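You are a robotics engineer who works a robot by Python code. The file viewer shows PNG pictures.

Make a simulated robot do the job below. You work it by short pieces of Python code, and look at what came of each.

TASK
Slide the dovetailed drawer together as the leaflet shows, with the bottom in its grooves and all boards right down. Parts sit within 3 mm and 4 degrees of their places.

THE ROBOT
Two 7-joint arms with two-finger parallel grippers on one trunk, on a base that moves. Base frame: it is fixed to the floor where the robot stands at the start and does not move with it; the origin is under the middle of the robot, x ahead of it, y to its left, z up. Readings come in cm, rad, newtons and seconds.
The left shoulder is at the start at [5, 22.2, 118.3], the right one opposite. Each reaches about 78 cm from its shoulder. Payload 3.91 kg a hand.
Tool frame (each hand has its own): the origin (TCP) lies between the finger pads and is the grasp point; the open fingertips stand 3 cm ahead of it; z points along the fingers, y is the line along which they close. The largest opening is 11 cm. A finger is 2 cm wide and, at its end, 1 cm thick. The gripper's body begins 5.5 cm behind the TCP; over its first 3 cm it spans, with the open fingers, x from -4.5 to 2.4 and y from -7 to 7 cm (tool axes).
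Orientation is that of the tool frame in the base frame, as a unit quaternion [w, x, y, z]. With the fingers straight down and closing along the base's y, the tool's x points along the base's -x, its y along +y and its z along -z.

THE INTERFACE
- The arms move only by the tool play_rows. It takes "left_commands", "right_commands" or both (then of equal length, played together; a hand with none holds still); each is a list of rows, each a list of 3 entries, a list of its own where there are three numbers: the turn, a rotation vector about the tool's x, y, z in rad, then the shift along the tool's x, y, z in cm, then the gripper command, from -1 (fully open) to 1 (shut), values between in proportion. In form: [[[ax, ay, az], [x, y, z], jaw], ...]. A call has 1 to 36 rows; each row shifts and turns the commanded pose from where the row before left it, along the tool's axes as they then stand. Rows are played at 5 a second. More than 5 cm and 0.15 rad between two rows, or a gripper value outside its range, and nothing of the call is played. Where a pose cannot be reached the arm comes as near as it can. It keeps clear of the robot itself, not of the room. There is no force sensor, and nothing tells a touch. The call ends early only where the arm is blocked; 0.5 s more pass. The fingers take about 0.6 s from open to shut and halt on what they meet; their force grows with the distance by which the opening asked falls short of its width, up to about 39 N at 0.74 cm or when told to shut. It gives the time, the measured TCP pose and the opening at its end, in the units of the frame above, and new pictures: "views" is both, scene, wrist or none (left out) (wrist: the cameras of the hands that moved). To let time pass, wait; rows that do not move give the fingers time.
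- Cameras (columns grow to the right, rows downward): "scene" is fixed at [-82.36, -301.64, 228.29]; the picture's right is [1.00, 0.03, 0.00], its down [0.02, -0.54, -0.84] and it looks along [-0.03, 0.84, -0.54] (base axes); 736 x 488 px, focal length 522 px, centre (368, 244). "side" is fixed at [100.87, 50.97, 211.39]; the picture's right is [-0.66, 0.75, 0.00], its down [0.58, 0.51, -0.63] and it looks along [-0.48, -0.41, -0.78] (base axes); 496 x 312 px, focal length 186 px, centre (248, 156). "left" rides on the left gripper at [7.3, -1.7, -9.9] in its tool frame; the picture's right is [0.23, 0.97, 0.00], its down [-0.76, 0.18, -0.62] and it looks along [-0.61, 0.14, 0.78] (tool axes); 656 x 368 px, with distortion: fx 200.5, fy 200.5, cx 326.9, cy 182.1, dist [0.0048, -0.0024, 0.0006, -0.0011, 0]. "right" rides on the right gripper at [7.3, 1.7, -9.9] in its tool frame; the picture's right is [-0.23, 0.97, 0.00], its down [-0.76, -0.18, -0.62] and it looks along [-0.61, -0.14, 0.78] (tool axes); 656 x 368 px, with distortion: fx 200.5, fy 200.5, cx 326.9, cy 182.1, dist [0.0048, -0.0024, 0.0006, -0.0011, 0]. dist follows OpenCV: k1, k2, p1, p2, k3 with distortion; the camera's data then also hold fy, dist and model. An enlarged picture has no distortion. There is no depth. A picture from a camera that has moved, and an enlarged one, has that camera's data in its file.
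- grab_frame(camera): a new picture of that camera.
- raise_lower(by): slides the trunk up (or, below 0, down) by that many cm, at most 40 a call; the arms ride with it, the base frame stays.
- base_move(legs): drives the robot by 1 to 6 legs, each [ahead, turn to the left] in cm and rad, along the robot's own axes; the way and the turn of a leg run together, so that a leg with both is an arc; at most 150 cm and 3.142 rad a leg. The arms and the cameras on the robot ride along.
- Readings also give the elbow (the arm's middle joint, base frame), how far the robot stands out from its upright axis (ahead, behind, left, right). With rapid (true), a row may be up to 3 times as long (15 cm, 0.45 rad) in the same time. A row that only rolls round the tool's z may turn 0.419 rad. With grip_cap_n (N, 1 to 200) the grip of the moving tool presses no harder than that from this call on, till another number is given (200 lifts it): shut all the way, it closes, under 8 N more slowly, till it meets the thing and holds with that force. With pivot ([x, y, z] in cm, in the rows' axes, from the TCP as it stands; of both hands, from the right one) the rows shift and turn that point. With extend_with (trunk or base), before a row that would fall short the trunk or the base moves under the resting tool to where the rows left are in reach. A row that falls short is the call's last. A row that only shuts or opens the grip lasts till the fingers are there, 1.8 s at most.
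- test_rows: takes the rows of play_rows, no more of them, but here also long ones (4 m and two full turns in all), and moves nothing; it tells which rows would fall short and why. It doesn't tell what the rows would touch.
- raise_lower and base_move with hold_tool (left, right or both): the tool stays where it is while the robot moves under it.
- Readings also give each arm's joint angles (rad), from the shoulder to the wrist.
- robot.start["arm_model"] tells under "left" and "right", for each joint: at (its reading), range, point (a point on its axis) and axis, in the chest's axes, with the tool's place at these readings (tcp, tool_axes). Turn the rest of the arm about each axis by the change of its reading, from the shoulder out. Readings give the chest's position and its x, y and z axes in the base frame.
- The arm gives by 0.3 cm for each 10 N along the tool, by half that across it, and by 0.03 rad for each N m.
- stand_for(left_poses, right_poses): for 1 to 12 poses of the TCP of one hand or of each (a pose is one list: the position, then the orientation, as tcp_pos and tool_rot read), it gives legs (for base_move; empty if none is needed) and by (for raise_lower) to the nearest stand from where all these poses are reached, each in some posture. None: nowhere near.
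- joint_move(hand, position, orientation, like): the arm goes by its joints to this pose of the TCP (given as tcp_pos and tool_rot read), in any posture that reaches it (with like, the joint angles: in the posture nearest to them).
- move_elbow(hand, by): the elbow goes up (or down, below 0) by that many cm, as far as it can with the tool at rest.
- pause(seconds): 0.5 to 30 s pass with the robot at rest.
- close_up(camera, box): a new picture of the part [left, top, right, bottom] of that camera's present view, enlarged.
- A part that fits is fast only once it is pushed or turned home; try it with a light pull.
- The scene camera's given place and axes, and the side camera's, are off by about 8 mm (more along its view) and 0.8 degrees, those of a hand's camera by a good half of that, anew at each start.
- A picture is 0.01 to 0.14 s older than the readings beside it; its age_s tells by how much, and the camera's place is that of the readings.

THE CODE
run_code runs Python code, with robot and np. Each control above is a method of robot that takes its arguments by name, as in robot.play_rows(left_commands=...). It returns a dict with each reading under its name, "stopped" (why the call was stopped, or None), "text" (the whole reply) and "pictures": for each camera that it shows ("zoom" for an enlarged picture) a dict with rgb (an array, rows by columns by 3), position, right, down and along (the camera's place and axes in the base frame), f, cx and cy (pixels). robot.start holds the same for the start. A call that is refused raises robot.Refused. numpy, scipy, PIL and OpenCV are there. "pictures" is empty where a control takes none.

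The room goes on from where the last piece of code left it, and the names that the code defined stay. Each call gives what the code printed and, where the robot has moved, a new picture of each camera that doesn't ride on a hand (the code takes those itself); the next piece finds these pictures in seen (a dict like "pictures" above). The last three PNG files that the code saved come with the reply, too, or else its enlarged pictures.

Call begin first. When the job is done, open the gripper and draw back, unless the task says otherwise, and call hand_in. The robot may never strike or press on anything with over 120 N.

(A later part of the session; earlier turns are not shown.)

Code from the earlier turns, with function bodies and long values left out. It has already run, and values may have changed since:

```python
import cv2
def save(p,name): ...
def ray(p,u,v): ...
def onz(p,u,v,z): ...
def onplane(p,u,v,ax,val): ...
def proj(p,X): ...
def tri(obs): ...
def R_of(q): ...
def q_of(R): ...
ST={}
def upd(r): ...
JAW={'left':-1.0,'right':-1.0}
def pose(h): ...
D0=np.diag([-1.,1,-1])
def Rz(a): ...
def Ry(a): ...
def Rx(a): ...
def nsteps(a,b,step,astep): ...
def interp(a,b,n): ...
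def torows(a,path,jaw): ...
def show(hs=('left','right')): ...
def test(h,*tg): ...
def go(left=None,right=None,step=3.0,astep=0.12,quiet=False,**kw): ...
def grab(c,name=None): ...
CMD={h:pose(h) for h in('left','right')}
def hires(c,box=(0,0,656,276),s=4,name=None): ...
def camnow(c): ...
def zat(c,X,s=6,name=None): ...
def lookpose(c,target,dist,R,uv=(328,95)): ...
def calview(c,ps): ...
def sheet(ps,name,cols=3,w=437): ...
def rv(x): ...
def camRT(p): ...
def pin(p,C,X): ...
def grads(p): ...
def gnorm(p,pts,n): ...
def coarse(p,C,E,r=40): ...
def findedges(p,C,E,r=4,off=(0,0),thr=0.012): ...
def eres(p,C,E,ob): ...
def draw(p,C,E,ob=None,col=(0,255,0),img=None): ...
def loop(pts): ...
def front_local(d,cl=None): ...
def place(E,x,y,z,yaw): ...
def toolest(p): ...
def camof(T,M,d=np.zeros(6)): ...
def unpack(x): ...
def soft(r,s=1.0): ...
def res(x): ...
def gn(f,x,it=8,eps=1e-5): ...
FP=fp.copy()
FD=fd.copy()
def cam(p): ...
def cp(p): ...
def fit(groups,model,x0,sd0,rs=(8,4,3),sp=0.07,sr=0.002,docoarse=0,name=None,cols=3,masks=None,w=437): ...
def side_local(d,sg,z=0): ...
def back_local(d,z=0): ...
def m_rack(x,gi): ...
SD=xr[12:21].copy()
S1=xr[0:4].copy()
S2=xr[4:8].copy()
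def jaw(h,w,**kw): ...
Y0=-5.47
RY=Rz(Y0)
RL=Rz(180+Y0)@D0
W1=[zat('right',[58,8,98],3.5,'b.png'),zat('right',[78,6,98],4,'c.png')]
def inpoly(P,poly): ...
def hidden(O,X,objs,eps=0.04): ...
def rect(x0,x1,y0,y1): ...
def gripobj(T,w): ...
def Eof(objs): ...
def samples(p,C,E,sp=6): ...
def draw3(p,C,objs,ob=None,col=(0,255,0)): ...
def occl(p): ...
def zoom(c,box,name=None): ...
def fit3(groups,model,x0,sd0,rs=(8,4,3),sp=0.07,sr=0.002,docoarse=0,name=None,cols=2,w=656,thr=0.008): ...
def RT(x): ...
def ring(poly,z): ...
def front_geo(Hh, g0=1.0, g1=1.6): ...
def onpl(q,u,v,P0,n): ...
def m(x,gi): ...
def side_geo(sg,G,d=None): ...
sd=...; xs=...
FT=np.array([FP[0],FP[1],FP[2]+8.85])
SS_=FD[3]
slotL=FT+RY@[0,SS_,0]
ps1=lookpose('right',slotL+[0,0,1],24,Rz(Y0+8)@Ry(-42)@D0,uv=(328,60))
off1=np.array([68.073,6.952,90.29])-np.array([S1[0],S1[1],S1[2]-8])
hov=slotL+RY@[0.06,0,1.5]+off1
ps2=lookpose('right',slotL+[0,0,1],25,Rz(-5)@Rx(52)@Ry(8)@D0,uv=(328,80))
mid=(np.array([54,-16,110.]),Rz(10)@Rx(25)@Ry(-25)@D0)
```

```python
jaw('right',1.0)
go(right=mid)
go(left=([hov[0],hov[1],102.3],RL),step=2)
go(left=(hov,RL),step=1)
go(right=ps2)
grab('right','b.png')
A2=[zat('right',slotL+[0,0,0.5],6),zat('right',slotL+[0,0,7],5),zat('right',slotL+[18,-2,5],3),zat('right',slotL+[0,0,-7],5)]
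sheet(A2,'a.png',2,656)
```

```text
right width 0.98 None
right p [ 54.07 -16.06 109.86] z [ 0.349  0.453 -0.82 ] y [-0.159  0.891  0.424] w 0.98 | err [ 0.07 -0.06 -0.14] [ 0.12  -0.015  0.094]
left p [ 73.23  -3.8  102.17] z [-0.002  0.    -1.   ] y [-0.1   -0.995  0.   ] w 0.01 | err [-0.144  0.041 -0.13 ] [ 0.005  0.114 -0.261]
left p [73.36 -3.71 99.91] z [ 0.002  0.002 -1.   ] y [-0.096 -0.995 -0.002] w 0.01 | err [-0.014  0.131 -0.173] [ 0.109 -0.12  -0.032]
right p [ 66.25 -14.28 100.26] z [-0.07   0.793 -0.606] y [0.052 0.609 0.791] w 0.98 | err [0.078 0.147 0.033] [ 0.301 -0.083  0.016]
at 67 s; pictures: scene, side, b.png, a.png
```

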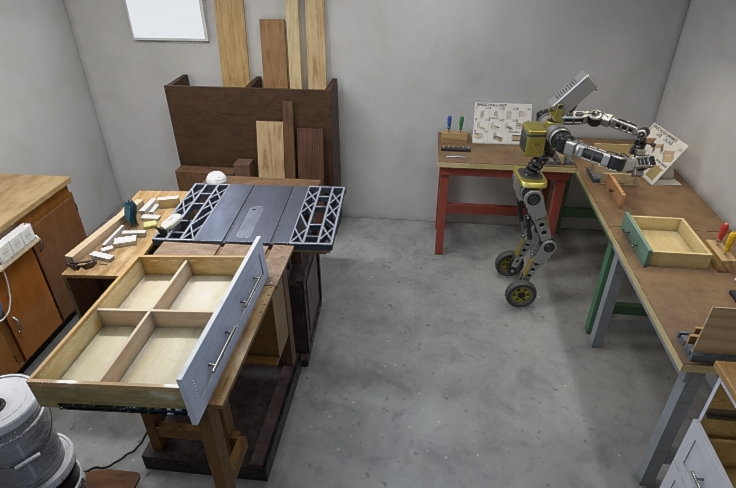

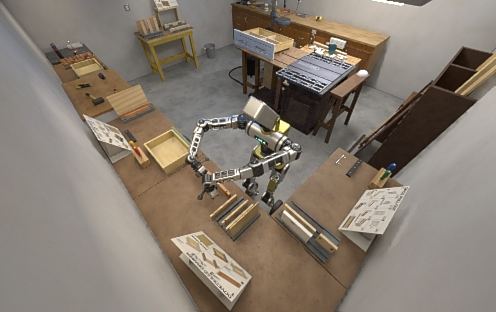

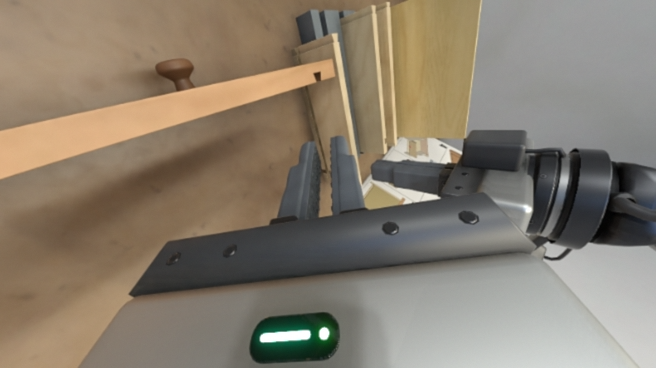

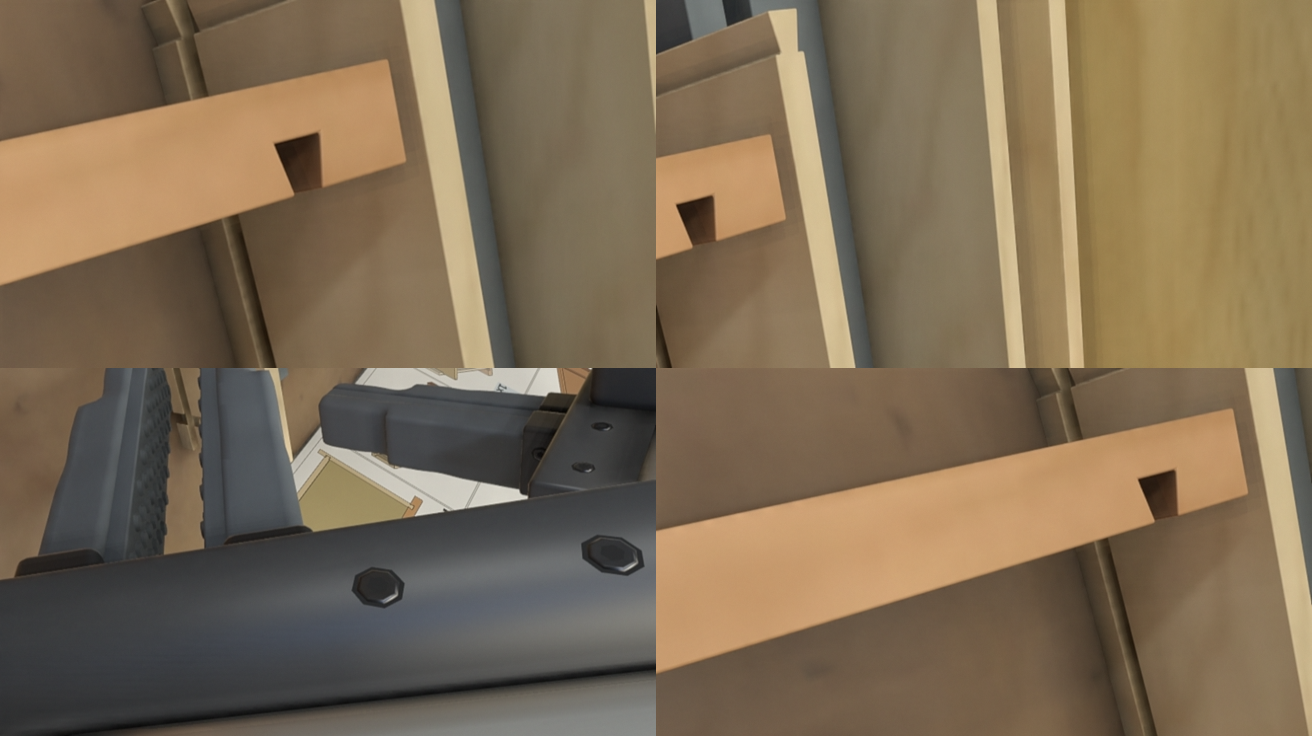

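```python
print(JAW, ST['left_width'],ST['right_width'])
zoom('scene',[575,150,660,215],'a.png');zoom('side',[195,160,265,240],'b.png');grab('left','c.png')
```

```text
{'left': 1.0, 'right': 0.8181818181818181} 0.01 0.98
at 67 s; pictures: a.png, b.png, c.png
```

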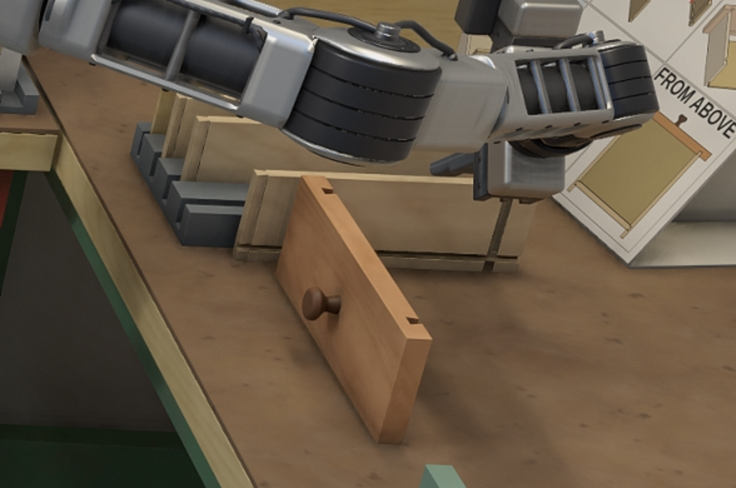

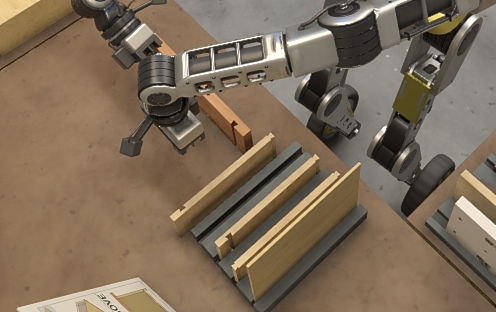

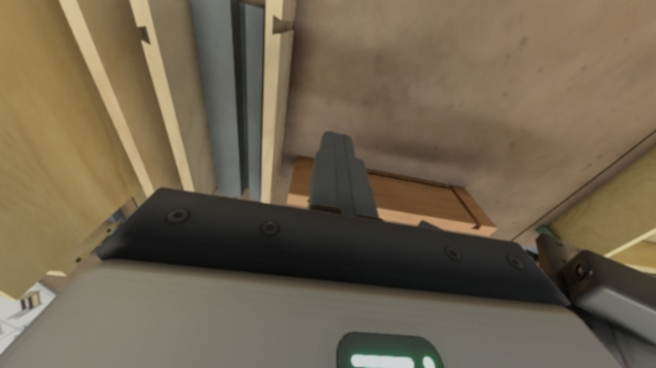

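```python
go(right=mid); go(right=([54,-26,110],Rz(0)@D0))
go(left=([70,0,106],RL)); jaw('left',8)
B1=[zat('left',[60,2,90.5],4),zat('left',[76,1,90.5],3),zat('left',[60,-27,91],5)]
grab('left','b.png')
go(left=([74,-2,108],Ry(-8)@Rx(8)@RL))
B2=[zat('left',[60,2,90.5],4),zat('left',[78,1,90.5],3),zat('left',[60,-27,91],5)]
sheet(B1+B2,'a.png',2,656)
```

```text
right p [ 54.24 -16.05 110.1 ] z [ 0.356  0.45  -0.819] y [-0.156  0.893  0.423] w 0.98 | err [ 0.24 -0.05  0.1 ] [ 0.068 -0.294 -0.226]
right p [ 54.06 -25.94 109.9 ] z [-0.     0.008 -1.   ] y [-0.002  1.     0.008] w 0.98 | err [ 0.06  0.06 -0.1 ] [ 0.458 -0.     0.115]
left p [ 69.94  -0.11 105.98] z [ 0.002 -0.    -1.   ] y [-0.096 -0.995 -0.   ] w 0.01 | err [-0.06 -0.11 -0.02] [-0.005 -0.114 -0.032]
left width 8.0 None
left p [ 73.98  -2.14 107.61] z [ 0.138  0.137 -0.981] y [-0.078 -0.986 -0.149] w 8.0 | err [-0.02 -0.14 -0.39] [-0.081  0.035 -0.163]
at 73 s; pictures: scene, side, b.png, a.png
```

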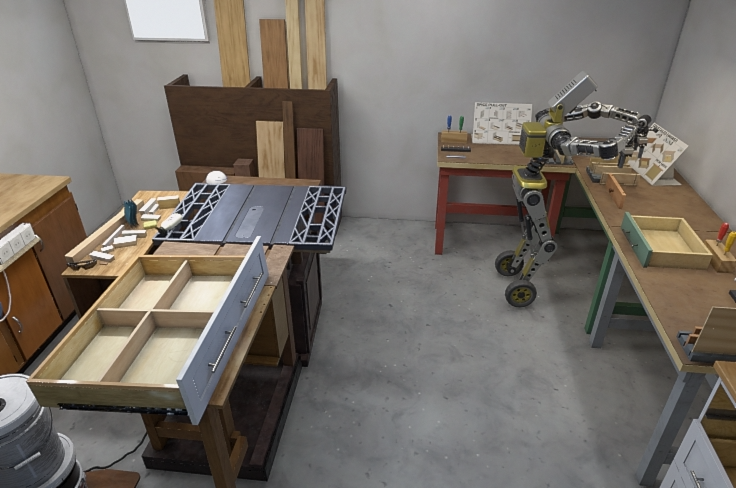

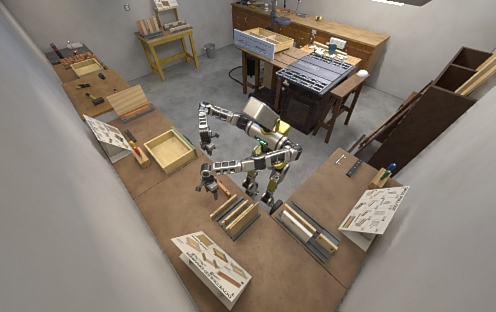

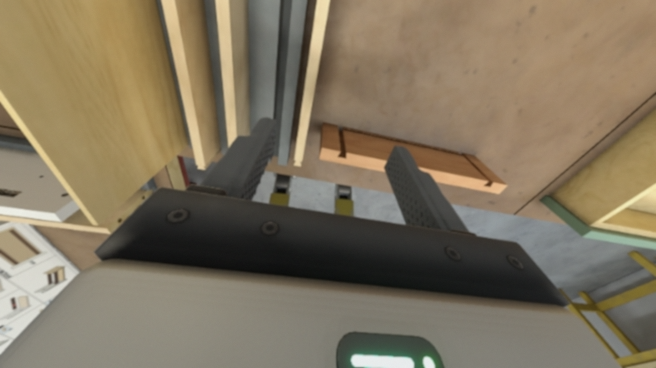

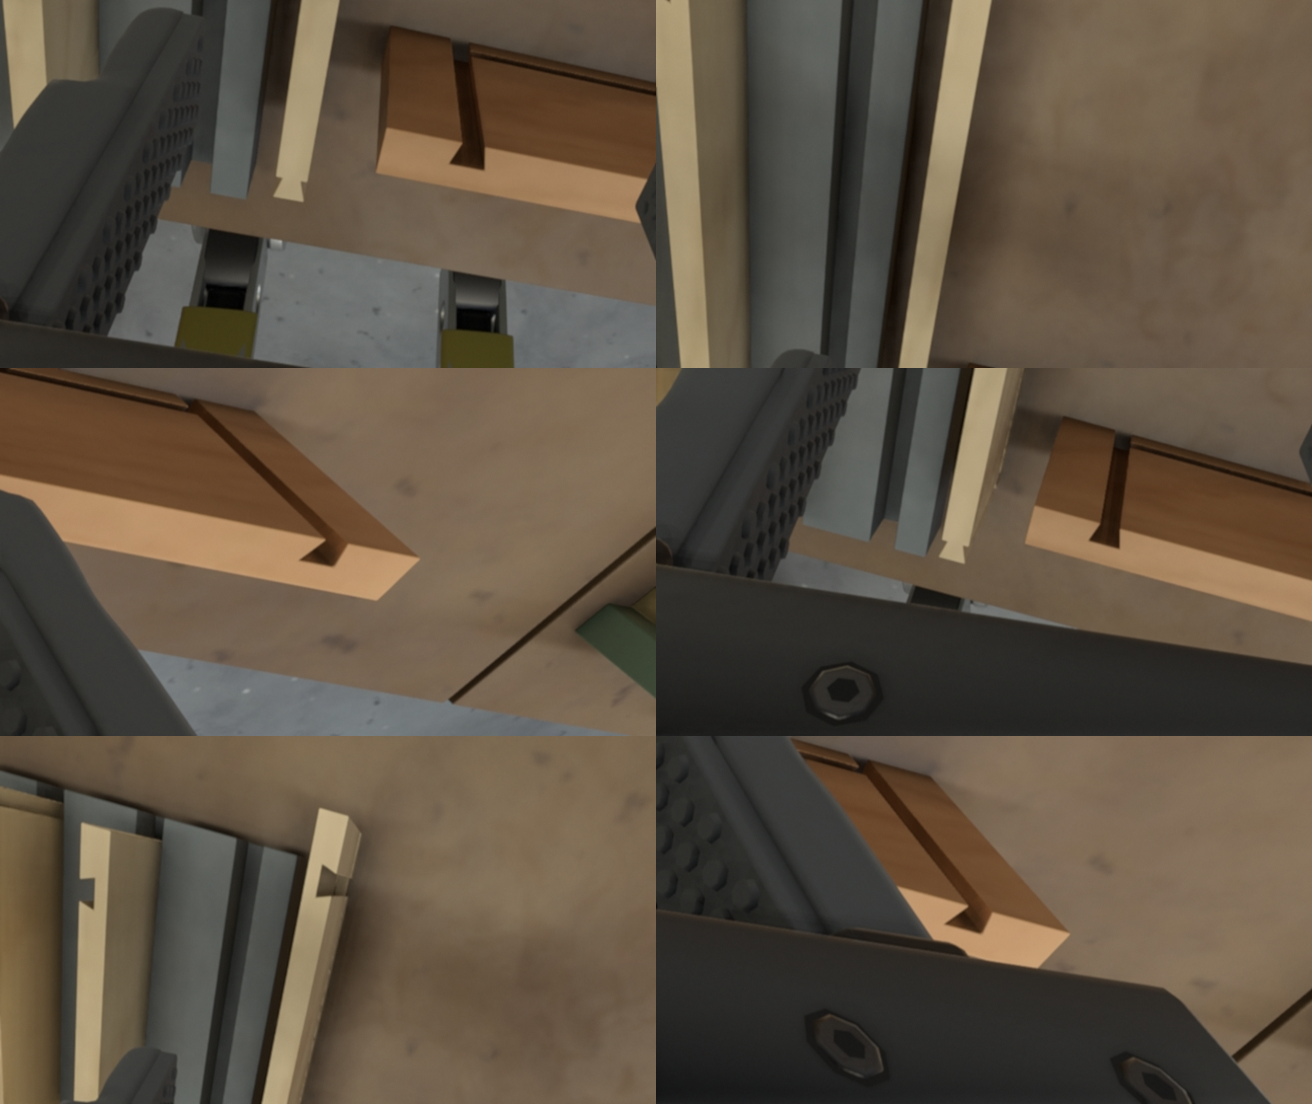

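```python
a=onz(cp(B1[0]),291,180,90.4); b=onz(cp(B2[1]),333,76,90.4); print(a,b); yw=np.degrees(np.arctan2(*(b-a)[[1,0]])); print(yw)
def m(x,gi): return [dict(**side_geo(-1,[x[4],x[5],x[6],x[7]]),**RT([x[0],x[1],x[2],x[3]])),dict(**front_geo(x[11]-x[2],x[12],x[13]),**RT([x[8],x[9],x[11],x[10]])),dict(E=side_local(SD,1),P=[],**RT(S2))]
x0=[a[0],a[1],82.4,yw,8,.95,1.6,.55,FT[0],FT[1],Y0,FT[2],.95,1.6]
xs,sd=fit3([B1,B2,A2[:2]+A2[3:]],m,x0,[.5,.5,.5,1,.3,.2,.2,.2,.3,.3,.5,.1,.2,.2],rs=(8,5,3,3),docoarse=10,name='a.png',cols=3,w=500)
print(xs,sd,fit3.d,sep='\n')
```

```text
[60.24   3.497 90.4  ] [81.667  1.463 90.4  ]
-5.424144478935113
n 1937 med 0.16 inl 0.89
[ 60.412   3.496  82.225  -5.253   7.944   0.97    1.636   0.662  61.776 -14.575  -5.462  91.356   1.531   1.533]
[0.02  0.014 0.02  0.045 0.014 0.014 0.013 0.025 0.024 0.016 0.044 0.019 0.016 0.016]
[[-0.117  0.048  0.056 -0.001 -0.001 -0.   ]
 [-0.008  0.042  0.202 -0.    -0.001  0.001]
 [ 0.016  0.157 -0.034  0.002  0.001 -0.001]]
at 73 s; pictures: a.png
```

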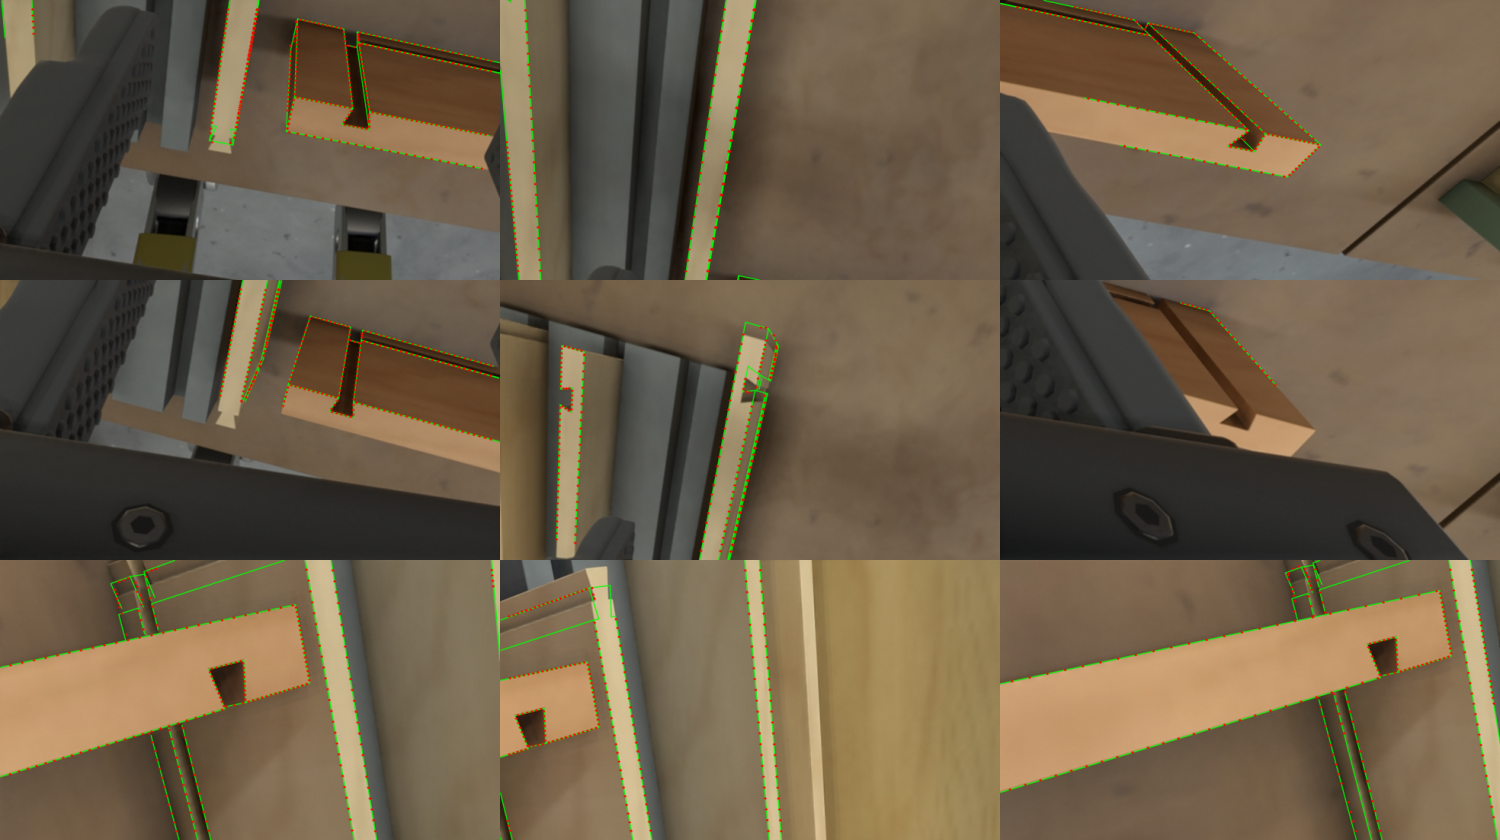

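```python
x0=[59.55,3.57,82.25,-5.25,8,.97,1.63,.6,FT[0],FT[1],Y0,FT[2],1.0,1.6]
xs,sd=fit3([B1,B2,A2[:2]+A2[3:]],m,x0,[.5,.5,.5,1,.3,.2,.2,.2,.3,.3,.5,.1,.2,.2],rs=(6,4,3,3),name='a.png',cols=3,w=500)
print(xs,sd,fit3.d,sep='\n')
```

```text
n 1958 med 0.17 inl 0.87
[ 59.522   3.579  82.245  -5.255   7.927   1.186   1.615   0.563  61.779 -14.577  -5.459  91.364   1.526   1.529]
[0.022 0.015 0.021 0.045 0.015 0.02  0.016 0.033 0.026 0.016 0.044 0.019 0.016 0.016]
[[-0.11   0.05   0.057 -0.001 -0.    -0.   ]
 [-0.003  0.051  0.206 -0.001 -0.001  0.001]
 [ 0.021  0.156 -0.02   0.002  0.001 -0.001]]
at 73 s; pictures: a.png
```

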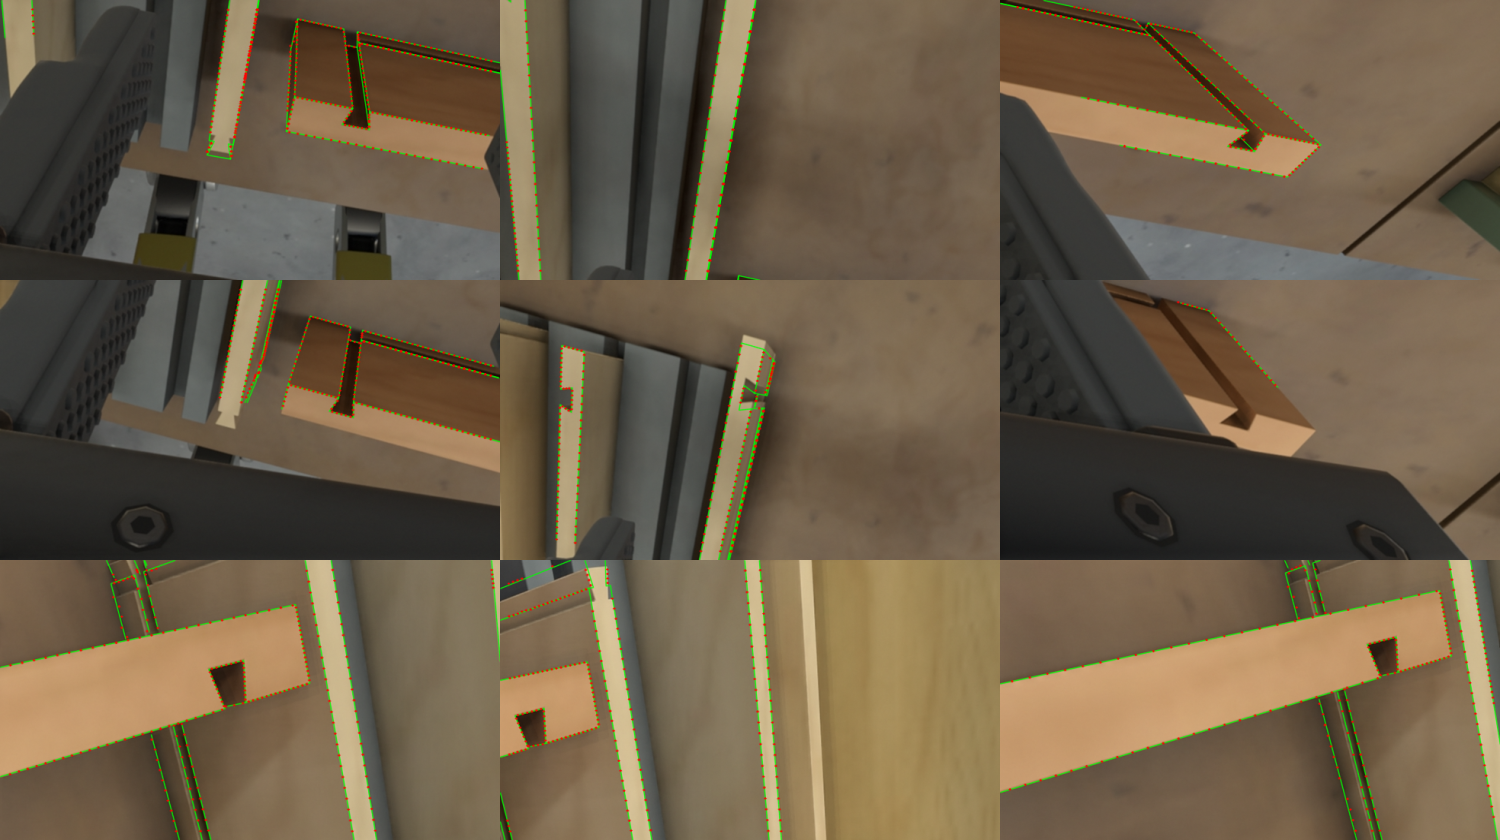

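```python
x0=[59.95,3.54,82.25,-5.25,8,.97,1.63,.6,FT[0],FT[1],Y0,FT[2],1.0,1.6]
xs,sd=fit3([B1,B2,A2[:2]+A2[3:]],m,x0,[.5,.5,.5,1,.3,.1,.1,.1,.3,.3,.5,.1,.01,.01],rs=(5,3,3,2),name='a.png',cols=3,w=500)
print(xs,sd,fit3.d,sep='\n')
```

```text
n 1964 med 0.19 inl 0.89
[ 59.889   3.543  82.317  -5.252   7.866   1.113   1.534   0.59   61.784 -14.579  -5.469  91.385   1.013   1.588]
[0.015 0.014 0.02  0.044 0.013 0.016 0.013 0.055 0.023 0.015 0.043 0.019 0.009 0.009]
[[-0.088  0.053  0.061 -0.002  0.001 -0.   ]
 [ 0.025  0.053  0.207 -0.001  0.001  0.002]
 [ 0.031  0.146  0.044 -0.     0.002 -0.001]]
at 73 s; pictures: a.png
```

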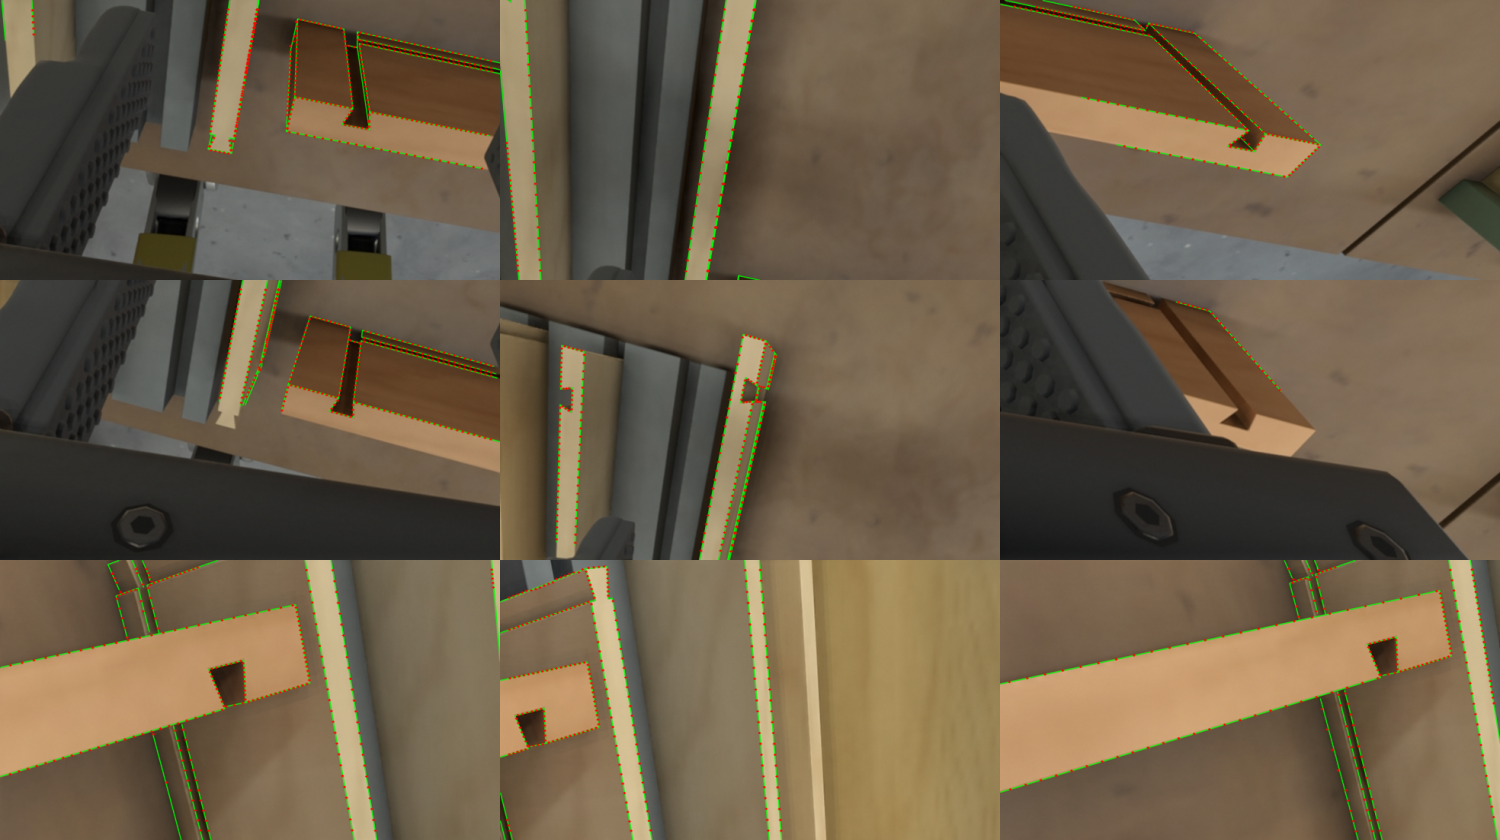

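```python
ZB=82.3; SG=np.array([7.9,.97,1.58,.58]); FT=np.array([61.76,-14.58,91.34]); FH=FT[2]-ZB
s1=np.array([59.89,3.54,ZB]); R1_=Rz(-5.25)
g=s1+R1_@[10.5,0,6.45]; RG=Rz(180-5.25)@D0
go(left=(g+[0,-.08,10],RG)); jaw('left',3.0)
go(left=(g+[0,-.08,3.8],RG),step=2)
go(left=(g+[0,-.08,0],RG),step=1)
jaw('left',0)
OFF=(RG.T@(s1-CMD['left'][0]),RG.T@R1_)
go(left=(CMD['left'][0]+[0,0,3],RG),step=.7)
go(left=(CMD['left'][0]+[0,0,7.5],RG),step=1.5)
grab('left','a.png')
```

```text
left p [70.5   2.78 98.53] z [ 0. -0. -1.] y [-0.088 -0.996  0.   ] w 8.0 | err [ 0.154  0.281 -0.22 ] [-0.    -0.     0.206]
left width 3.04 None
left p [70.38  2.54 92.5 ] z [ 0. -0. -1.] y [-0.088 -0.996  0.   ] w 3.04 | err [ 0.034  0.041 -0.05 ] [ 0.    -0.     0.206]
left p [70.37  2.68 88.67] z [ 0. -0. -1.] y [-0.088 -0.996  0.   ] w 3.04 | err [ 0.024  0.181 -0.08 ] [ 0.    -0.     0.206]
left width 1.17 None
left p [70.17  2.42 91.63] z [ 0. -0. -1.] y [-0.088 -0.996  0.   ] w 1.17 | err [-0.176 -0.079 -0.12 ] [ 0.    -0.     0.206]
left p [70.19  2.62 99.06] z [ 0. -0. -1.] y [-0.088 -0.996  0.   ] w 1.17 | err [-0.156  0.121 -0.19 ] [ 0.    -0.     0.206]
at 82 s; pictures: scene, side, a.png
```

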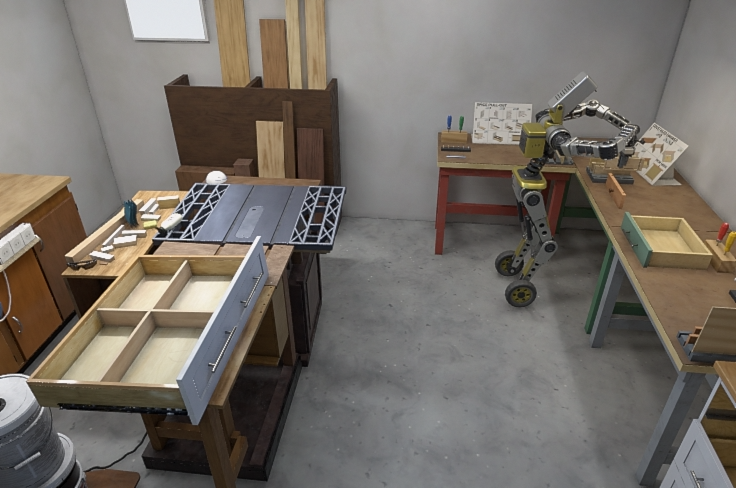

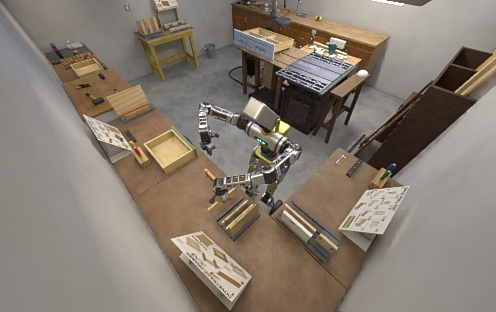

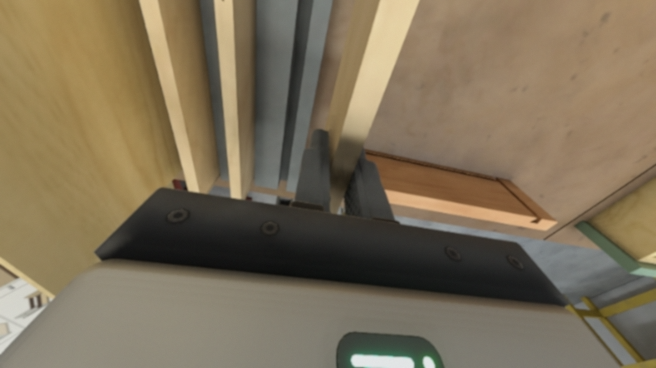

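```python
slotL=FT+RY@[0,SS_,0]
def toolfor(t,R,OFF):
    Rt=R@OFF[1].T; return np.array(t)-Rt@OFF[0],Rt
hv=toolfor(slotL+RY@[0.07,0,1.5],RY,OFF)
go(left=(CMD['left'][0]+[3.2,-.3,0],RG),step=.6)
go(left=hv,step=.6)
if ST['left_width']>1:
    go(right=mid); go(right=ps2)
    grab('right','b.png')
    A2=[zat('right',slotL+[0,0,0.5],6),zat('right',slotL+[0,0,7],5),zat('right',slotL+[6,-.5,4],4)]
    sheet(A2,'a.png',2,656)
```

```text
left p [73.51  2.23 99.23] z [-0.002  0.    -1.   ] y [-0.088 -0.996  0.   ] w 1.17 | err [-0.036  0.031 -0.02 ] [0.005 0.114 0.206]
left p [73.38 -3.75 99.13] z [-0.002 -0.002 -1.   ] y [-0.098 -0.995  0.002] w 1.17 | err [-0.034  0.091 -0.16 ] [-0.109  0.12  -0.146]
right p [ 54.1  -15.84 110.04] z [ 0.352  0.447 -0.822] y [-0.154  0.895  0.42 ] w 0.98 | err [0.1  0.16 0.04] [-0.186 -0.062 -0.221]
right p [ 66.27 -14.4  100.26] z [-0.074  0.793 -0.605] y [0.057 0.609 0.791] w 0.98 | err [0.098 0.027 0.033] [0.299 0.276 0.065]
at 90 s; pictures: scene, side, b.png, a.png
```

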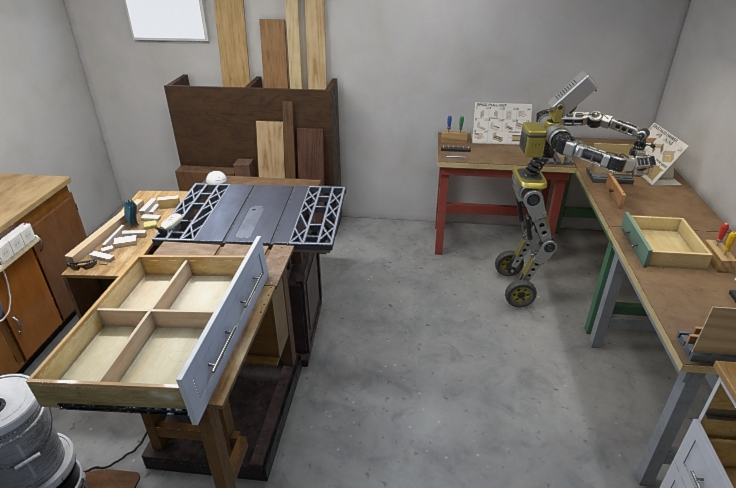

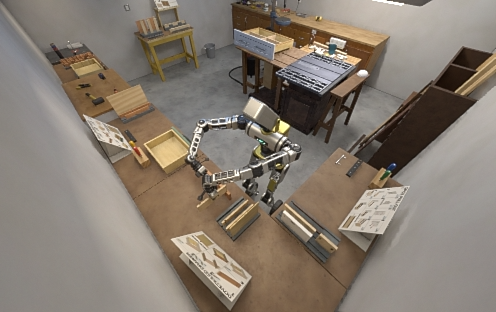

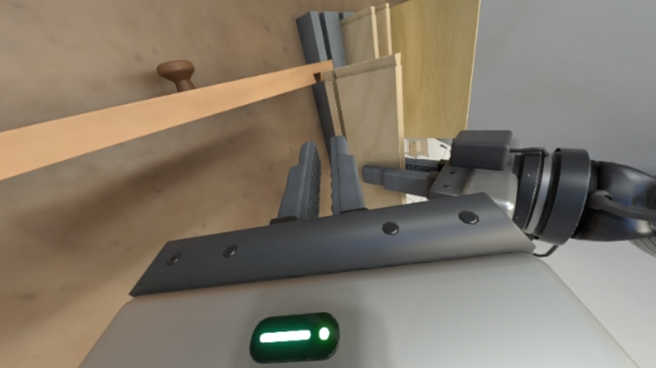

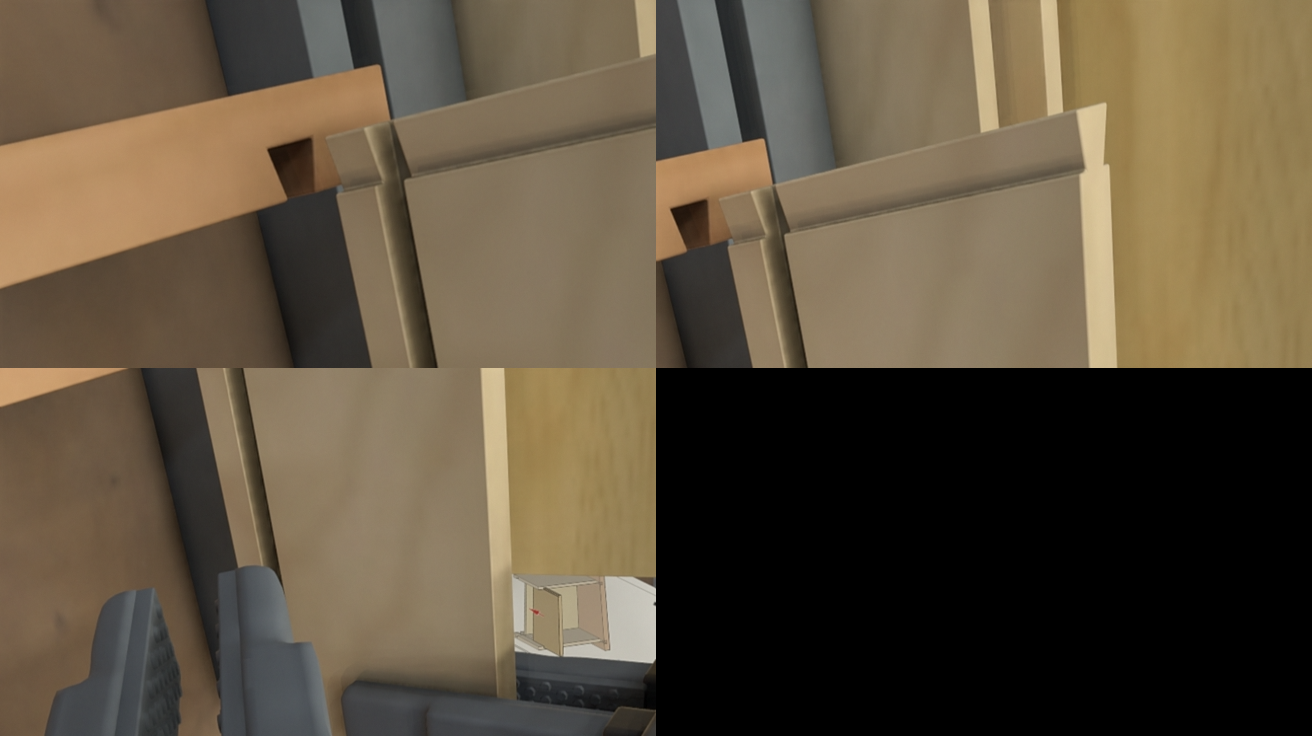

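```python
ps1=lookpose('right',slotL+[0,0,1],26,Rz(Y0+8)@Ry(-42)@D0,uv=(328,55));print(ps1[0])
go(right=mid); go(right=ps1,step=2)
grab('right','b.png')
A1=[zat('right',slotL+[0,0,0.5],6),zat('right',slotL+[0,0,7],6),zat('right',slotL+[-2,-3,-6],4)]
def m(x,gi): return [dict(**side_geo(-1,x[6:10]),**RT(x[:6])),dict(**front_geo(x[14]),**RT(x[10:14]))]
x0=[*(slotL+RY@[0.07,0,1.4]),Y0,0,0,*SG,*FT,Y0,FH]
xs,sd=fit3([A2,A1],m,x0,[.3,.3,.3,.4,.5,.5,.2,.1,.1,.1,.1,.1,.1,.1,.2],rs=(10,5,3,3),name='a.png')
def rel(xs,i=10,S=1):
    F=RT(xs[i:i+4]); print('tail vs slot (u,v,z):',F['R'].T@(xs[:3]-F['t'])-[0,S*SS_,0],'yaw,pitch,roll',xs[3]-xs[i+3],xs[4:6])
print(xs,sd,fit3.d,sep='\n');rel(xs)
```

```text
[ 55.84   -4.279 106.982]
right p [ 54.02 -16.06 110.11] z [ 0.354  0.45  -0.82 ] y [-0.154  0.893  0.424] w 0.98 | err [ 0.02 -0.06  0.11] [ 0.085 -0.159 -0.309]
right p [ 55.9   -4.27 107.1 ] z [ 0.671  0.027 -0.741] y [-0.04   0.999 -0.001] w 0.98 | err [0.06  0.009 0.118] [-0.027 -0.199 -0.21 ]
n 1471 med 0.35 inl 0.7
[ 62.87   -2.834  92.69   -5.297   0.323  -0.184   7.903   1.02    1.57    0.704  61.718 -14.695  91.341  -5.516   9.04 ]
[0.046 0.046 0.047 0.082 0.102 0.077 0.012 0.005 0.005 0.007 0.046 0.047 0.048 0.067 0.2  ]
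[[ 0.     0.106 -0.006 -0.002  0.001 -0.001]
 [ 0.026 -0.046  0.008  0.004  0.001  0.002]]
tail vs slot (u,v,z): [0.007 0.036 1.349] yaw,pitch,roll 0.21889519444960115 [ 0.323 -0.184]
at 93 s; pictures: scene, side, b.png, a.png
```

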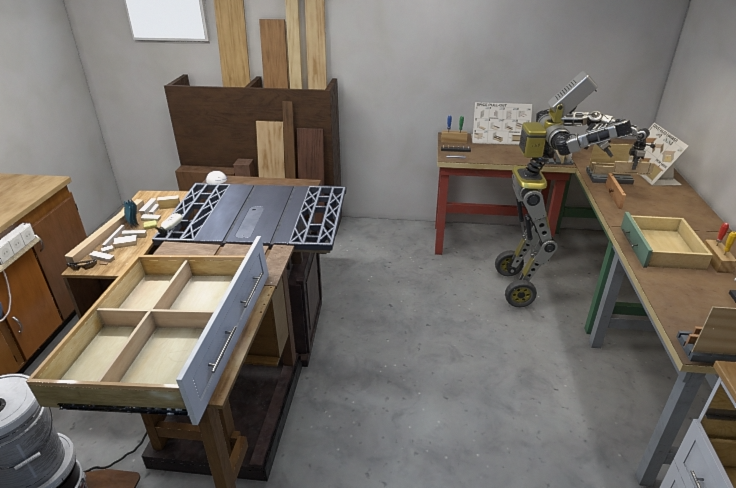

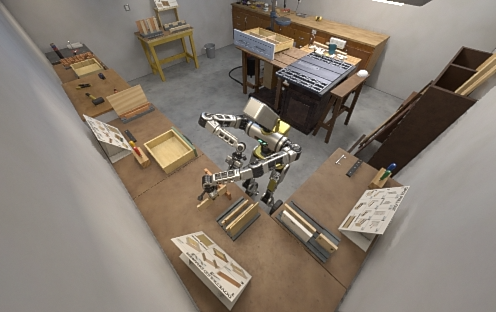

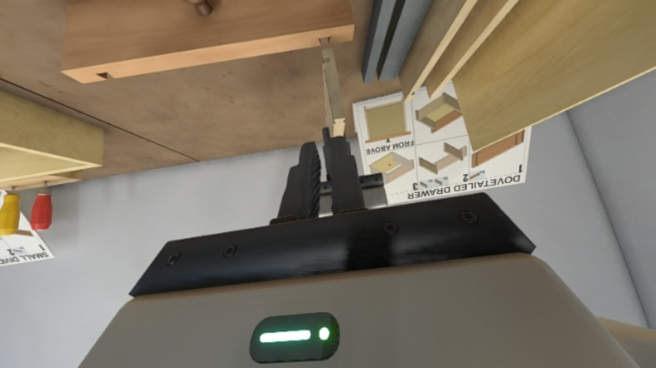

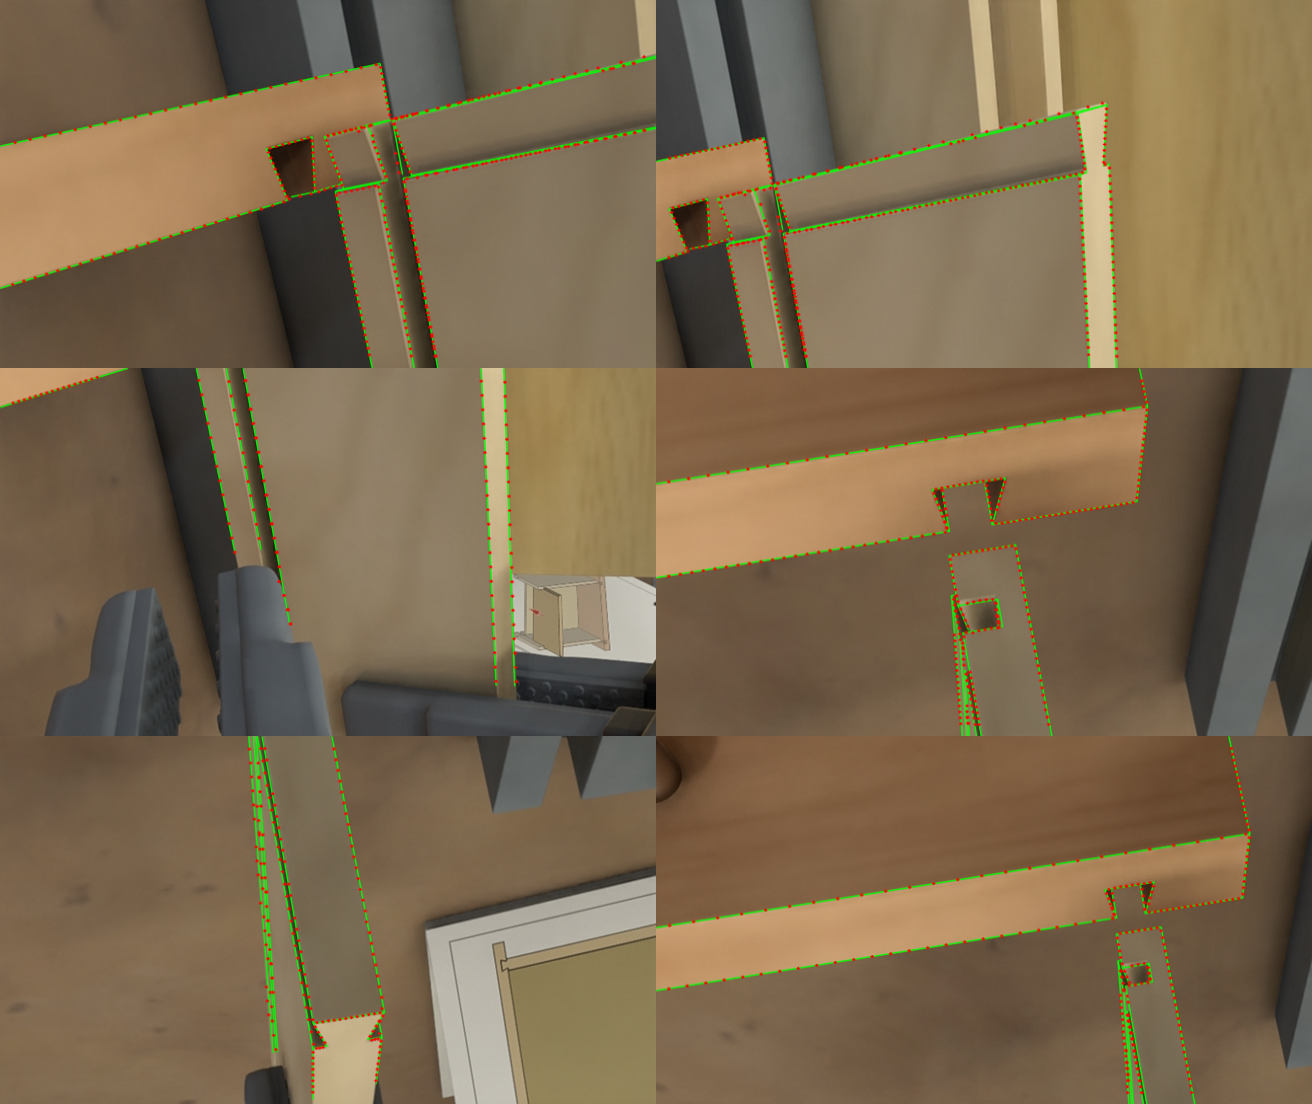

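```python
SG=np.array([7.9,.95,1.57,.68])
def correct(h,xs,t,R,**kw):
    B=RT(xs[:6]); dR=R@B['R'].T
    return go(**{h:(np.array(t)+dR@(CMD[h][0]-B['t']),dR@CMD[h][1])},**kw)
def tgt(xs,u,z,S=1,i=6,v=0):
    F=RT(xs[i:i+4]); return F['t']+F['R']@[u,S*SS_+v,z],F['R']
t,R=tgt(xs,.07,.3,i=10); correct('left',xs,t,R,step=.3)
Fx=xs[10:14].copy()
def m(x,gi): return [dict(**side_geo(-1,SG),**RT(x[:6])),dict(**front_geo(FH),**RT(x[6:10]))]
A1=[zat('right',slotL+[0,0,0.5],6,'b.png'),zat('right',slotL+[0,0,6.5],6)]
xs,sd=fit3([A1],m,[*t,Fx[3],0,0,*Fx],[.1,.1,.05,.2,.2,.2,.05,.05,.03,.1],rs=(8,4,3),name='a.png')
print(xs,sd,sep='\n');rel(xs,6)
```

```text
left p [73.44 -3.96 98.14] z [ 0.004  0.006 -1.   ] y [-0.1   -0.995 -0.006] w 1.17 | err [ 0.009 -0.019 -0.161] [ 0.18   0.093 -0.04 ]
n 426 med 0.34 inl 0.74
[ 63.051  -2.862  91.605  -5.47   -0.053   0.011  61.676 -14.684  91.354  -5.45 ]
[0.047 0.039 0.033 0.089 0.143 0.085 0.04  0.039 0.026 0.082]
tail vs slot (u,v,z): [0.246 0.018 0.251] yaw,pitch,roll -0.01954453004766954 [-0.053  0.011]
at 94 s; pictures: scene, side, b.png, a.png
```

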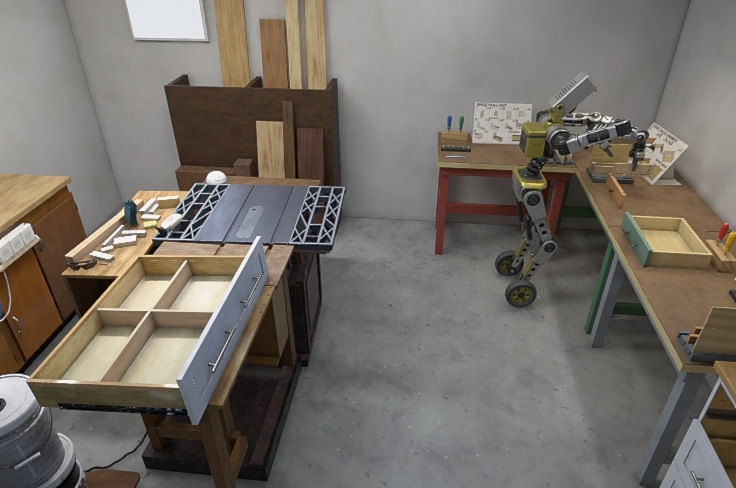

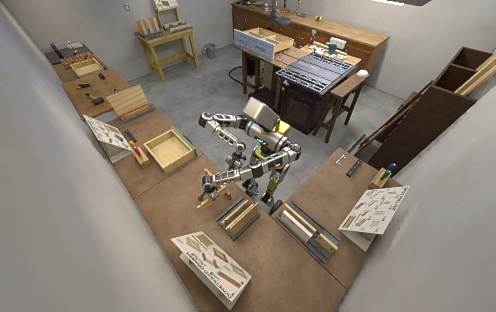

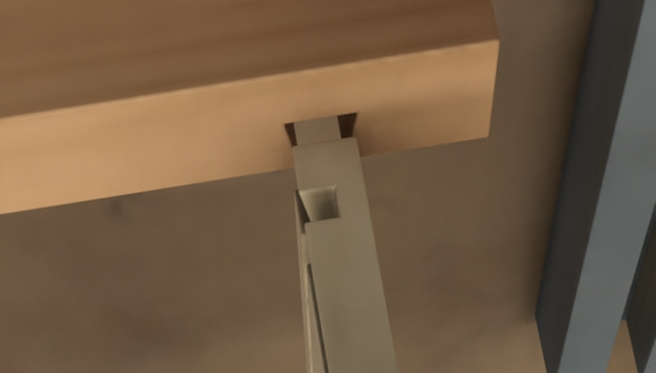

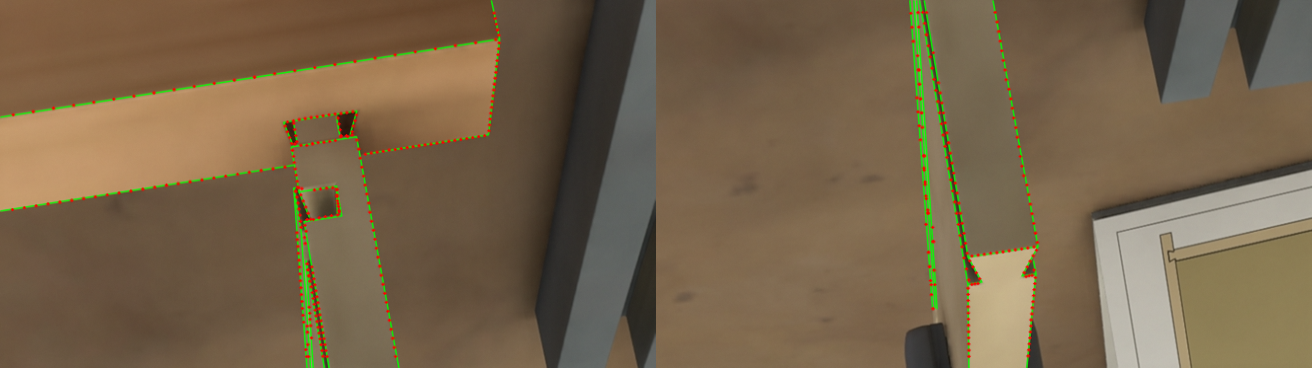

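```python
def shift(a,b):
    g=lambda p: cv2.GaussianBlur(cv2.cvtColor(p['rgb'],cv2.COLOR_RGB2GRAY).astype(np.float32),(0,0),1.5)
    Wm=np.eye(2,3,dtype=np.float32); cc,Wm=cv2.findTransformECC(g(a),g(b),Wm,cv2.MOTION_TRANSLATION); return round(cc,3),Wm[:,2]
la=zat('left',FT+RY@[0,-SS_,-2],6)
go(right=mid); go(right=ps2)
lb=zat('left',FT+RY@[0,-SS_,-2],6); print(shift(la,lb),la['cx'],lb['cx'],la['cy'],lb['cy'])
A2=[zat('right',slotL+[0,0,0.5],6,'b.png'),zat('right',slotL+[0,0,6],5),zat('right',slotL+[6,-.5,3],4)]
xs,sd=fit3([A2,A1],m,xs,[.2,.2,.2,.3,.3,.3,.1,.1,.1,.1],rs=(8,4,3),name='a.png')
print(xs,sd,fit3.d,sep='\n');rel(xs,6)
```

```text
right p [ 54.1  -16.02 109.93] z [ 0.35   0.454 -0.819] y [-0.154  0.891  0.427] w 0.98 | err [ 0.1  -0.02 -0.07] [ 0.296  0.068 -0.212]
right p [ 66.31 -14.39 100.09] z [-0.073  0.793 -0.605] y [0.056 0.609 0.791] w 0.98 | err [ 0.138  0.037 -0.137] [0.298 0.173 0.014]
(0.964, array([2.203, 1.378], dtype=float32)) -565.7 -565.7 -62.4 -62.4
n 1200 med 0.48 inl 0.58
[ 62.973  -2.843  91.577  -5.224   0.048   0.189  61.711 -14.665  91.306  -5.47 ]
[0.047 0.045 0.044 0.082 0.098 0.075 0.046 0.045 0.045 0.068]
[[-0.024  0.055  0.125 -0.004  0.003 -0.001]
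 [ 0.017 -0.066 -0.098  0.003 -0.002  0.001]]
tail vs slot (u,v,z): [0.129 0.008 0.271] yaw,pitch,roll 0.2452087869789228 [0.048 0.189]
at 97 s; pictures: scene, side, b.png, a.png
```

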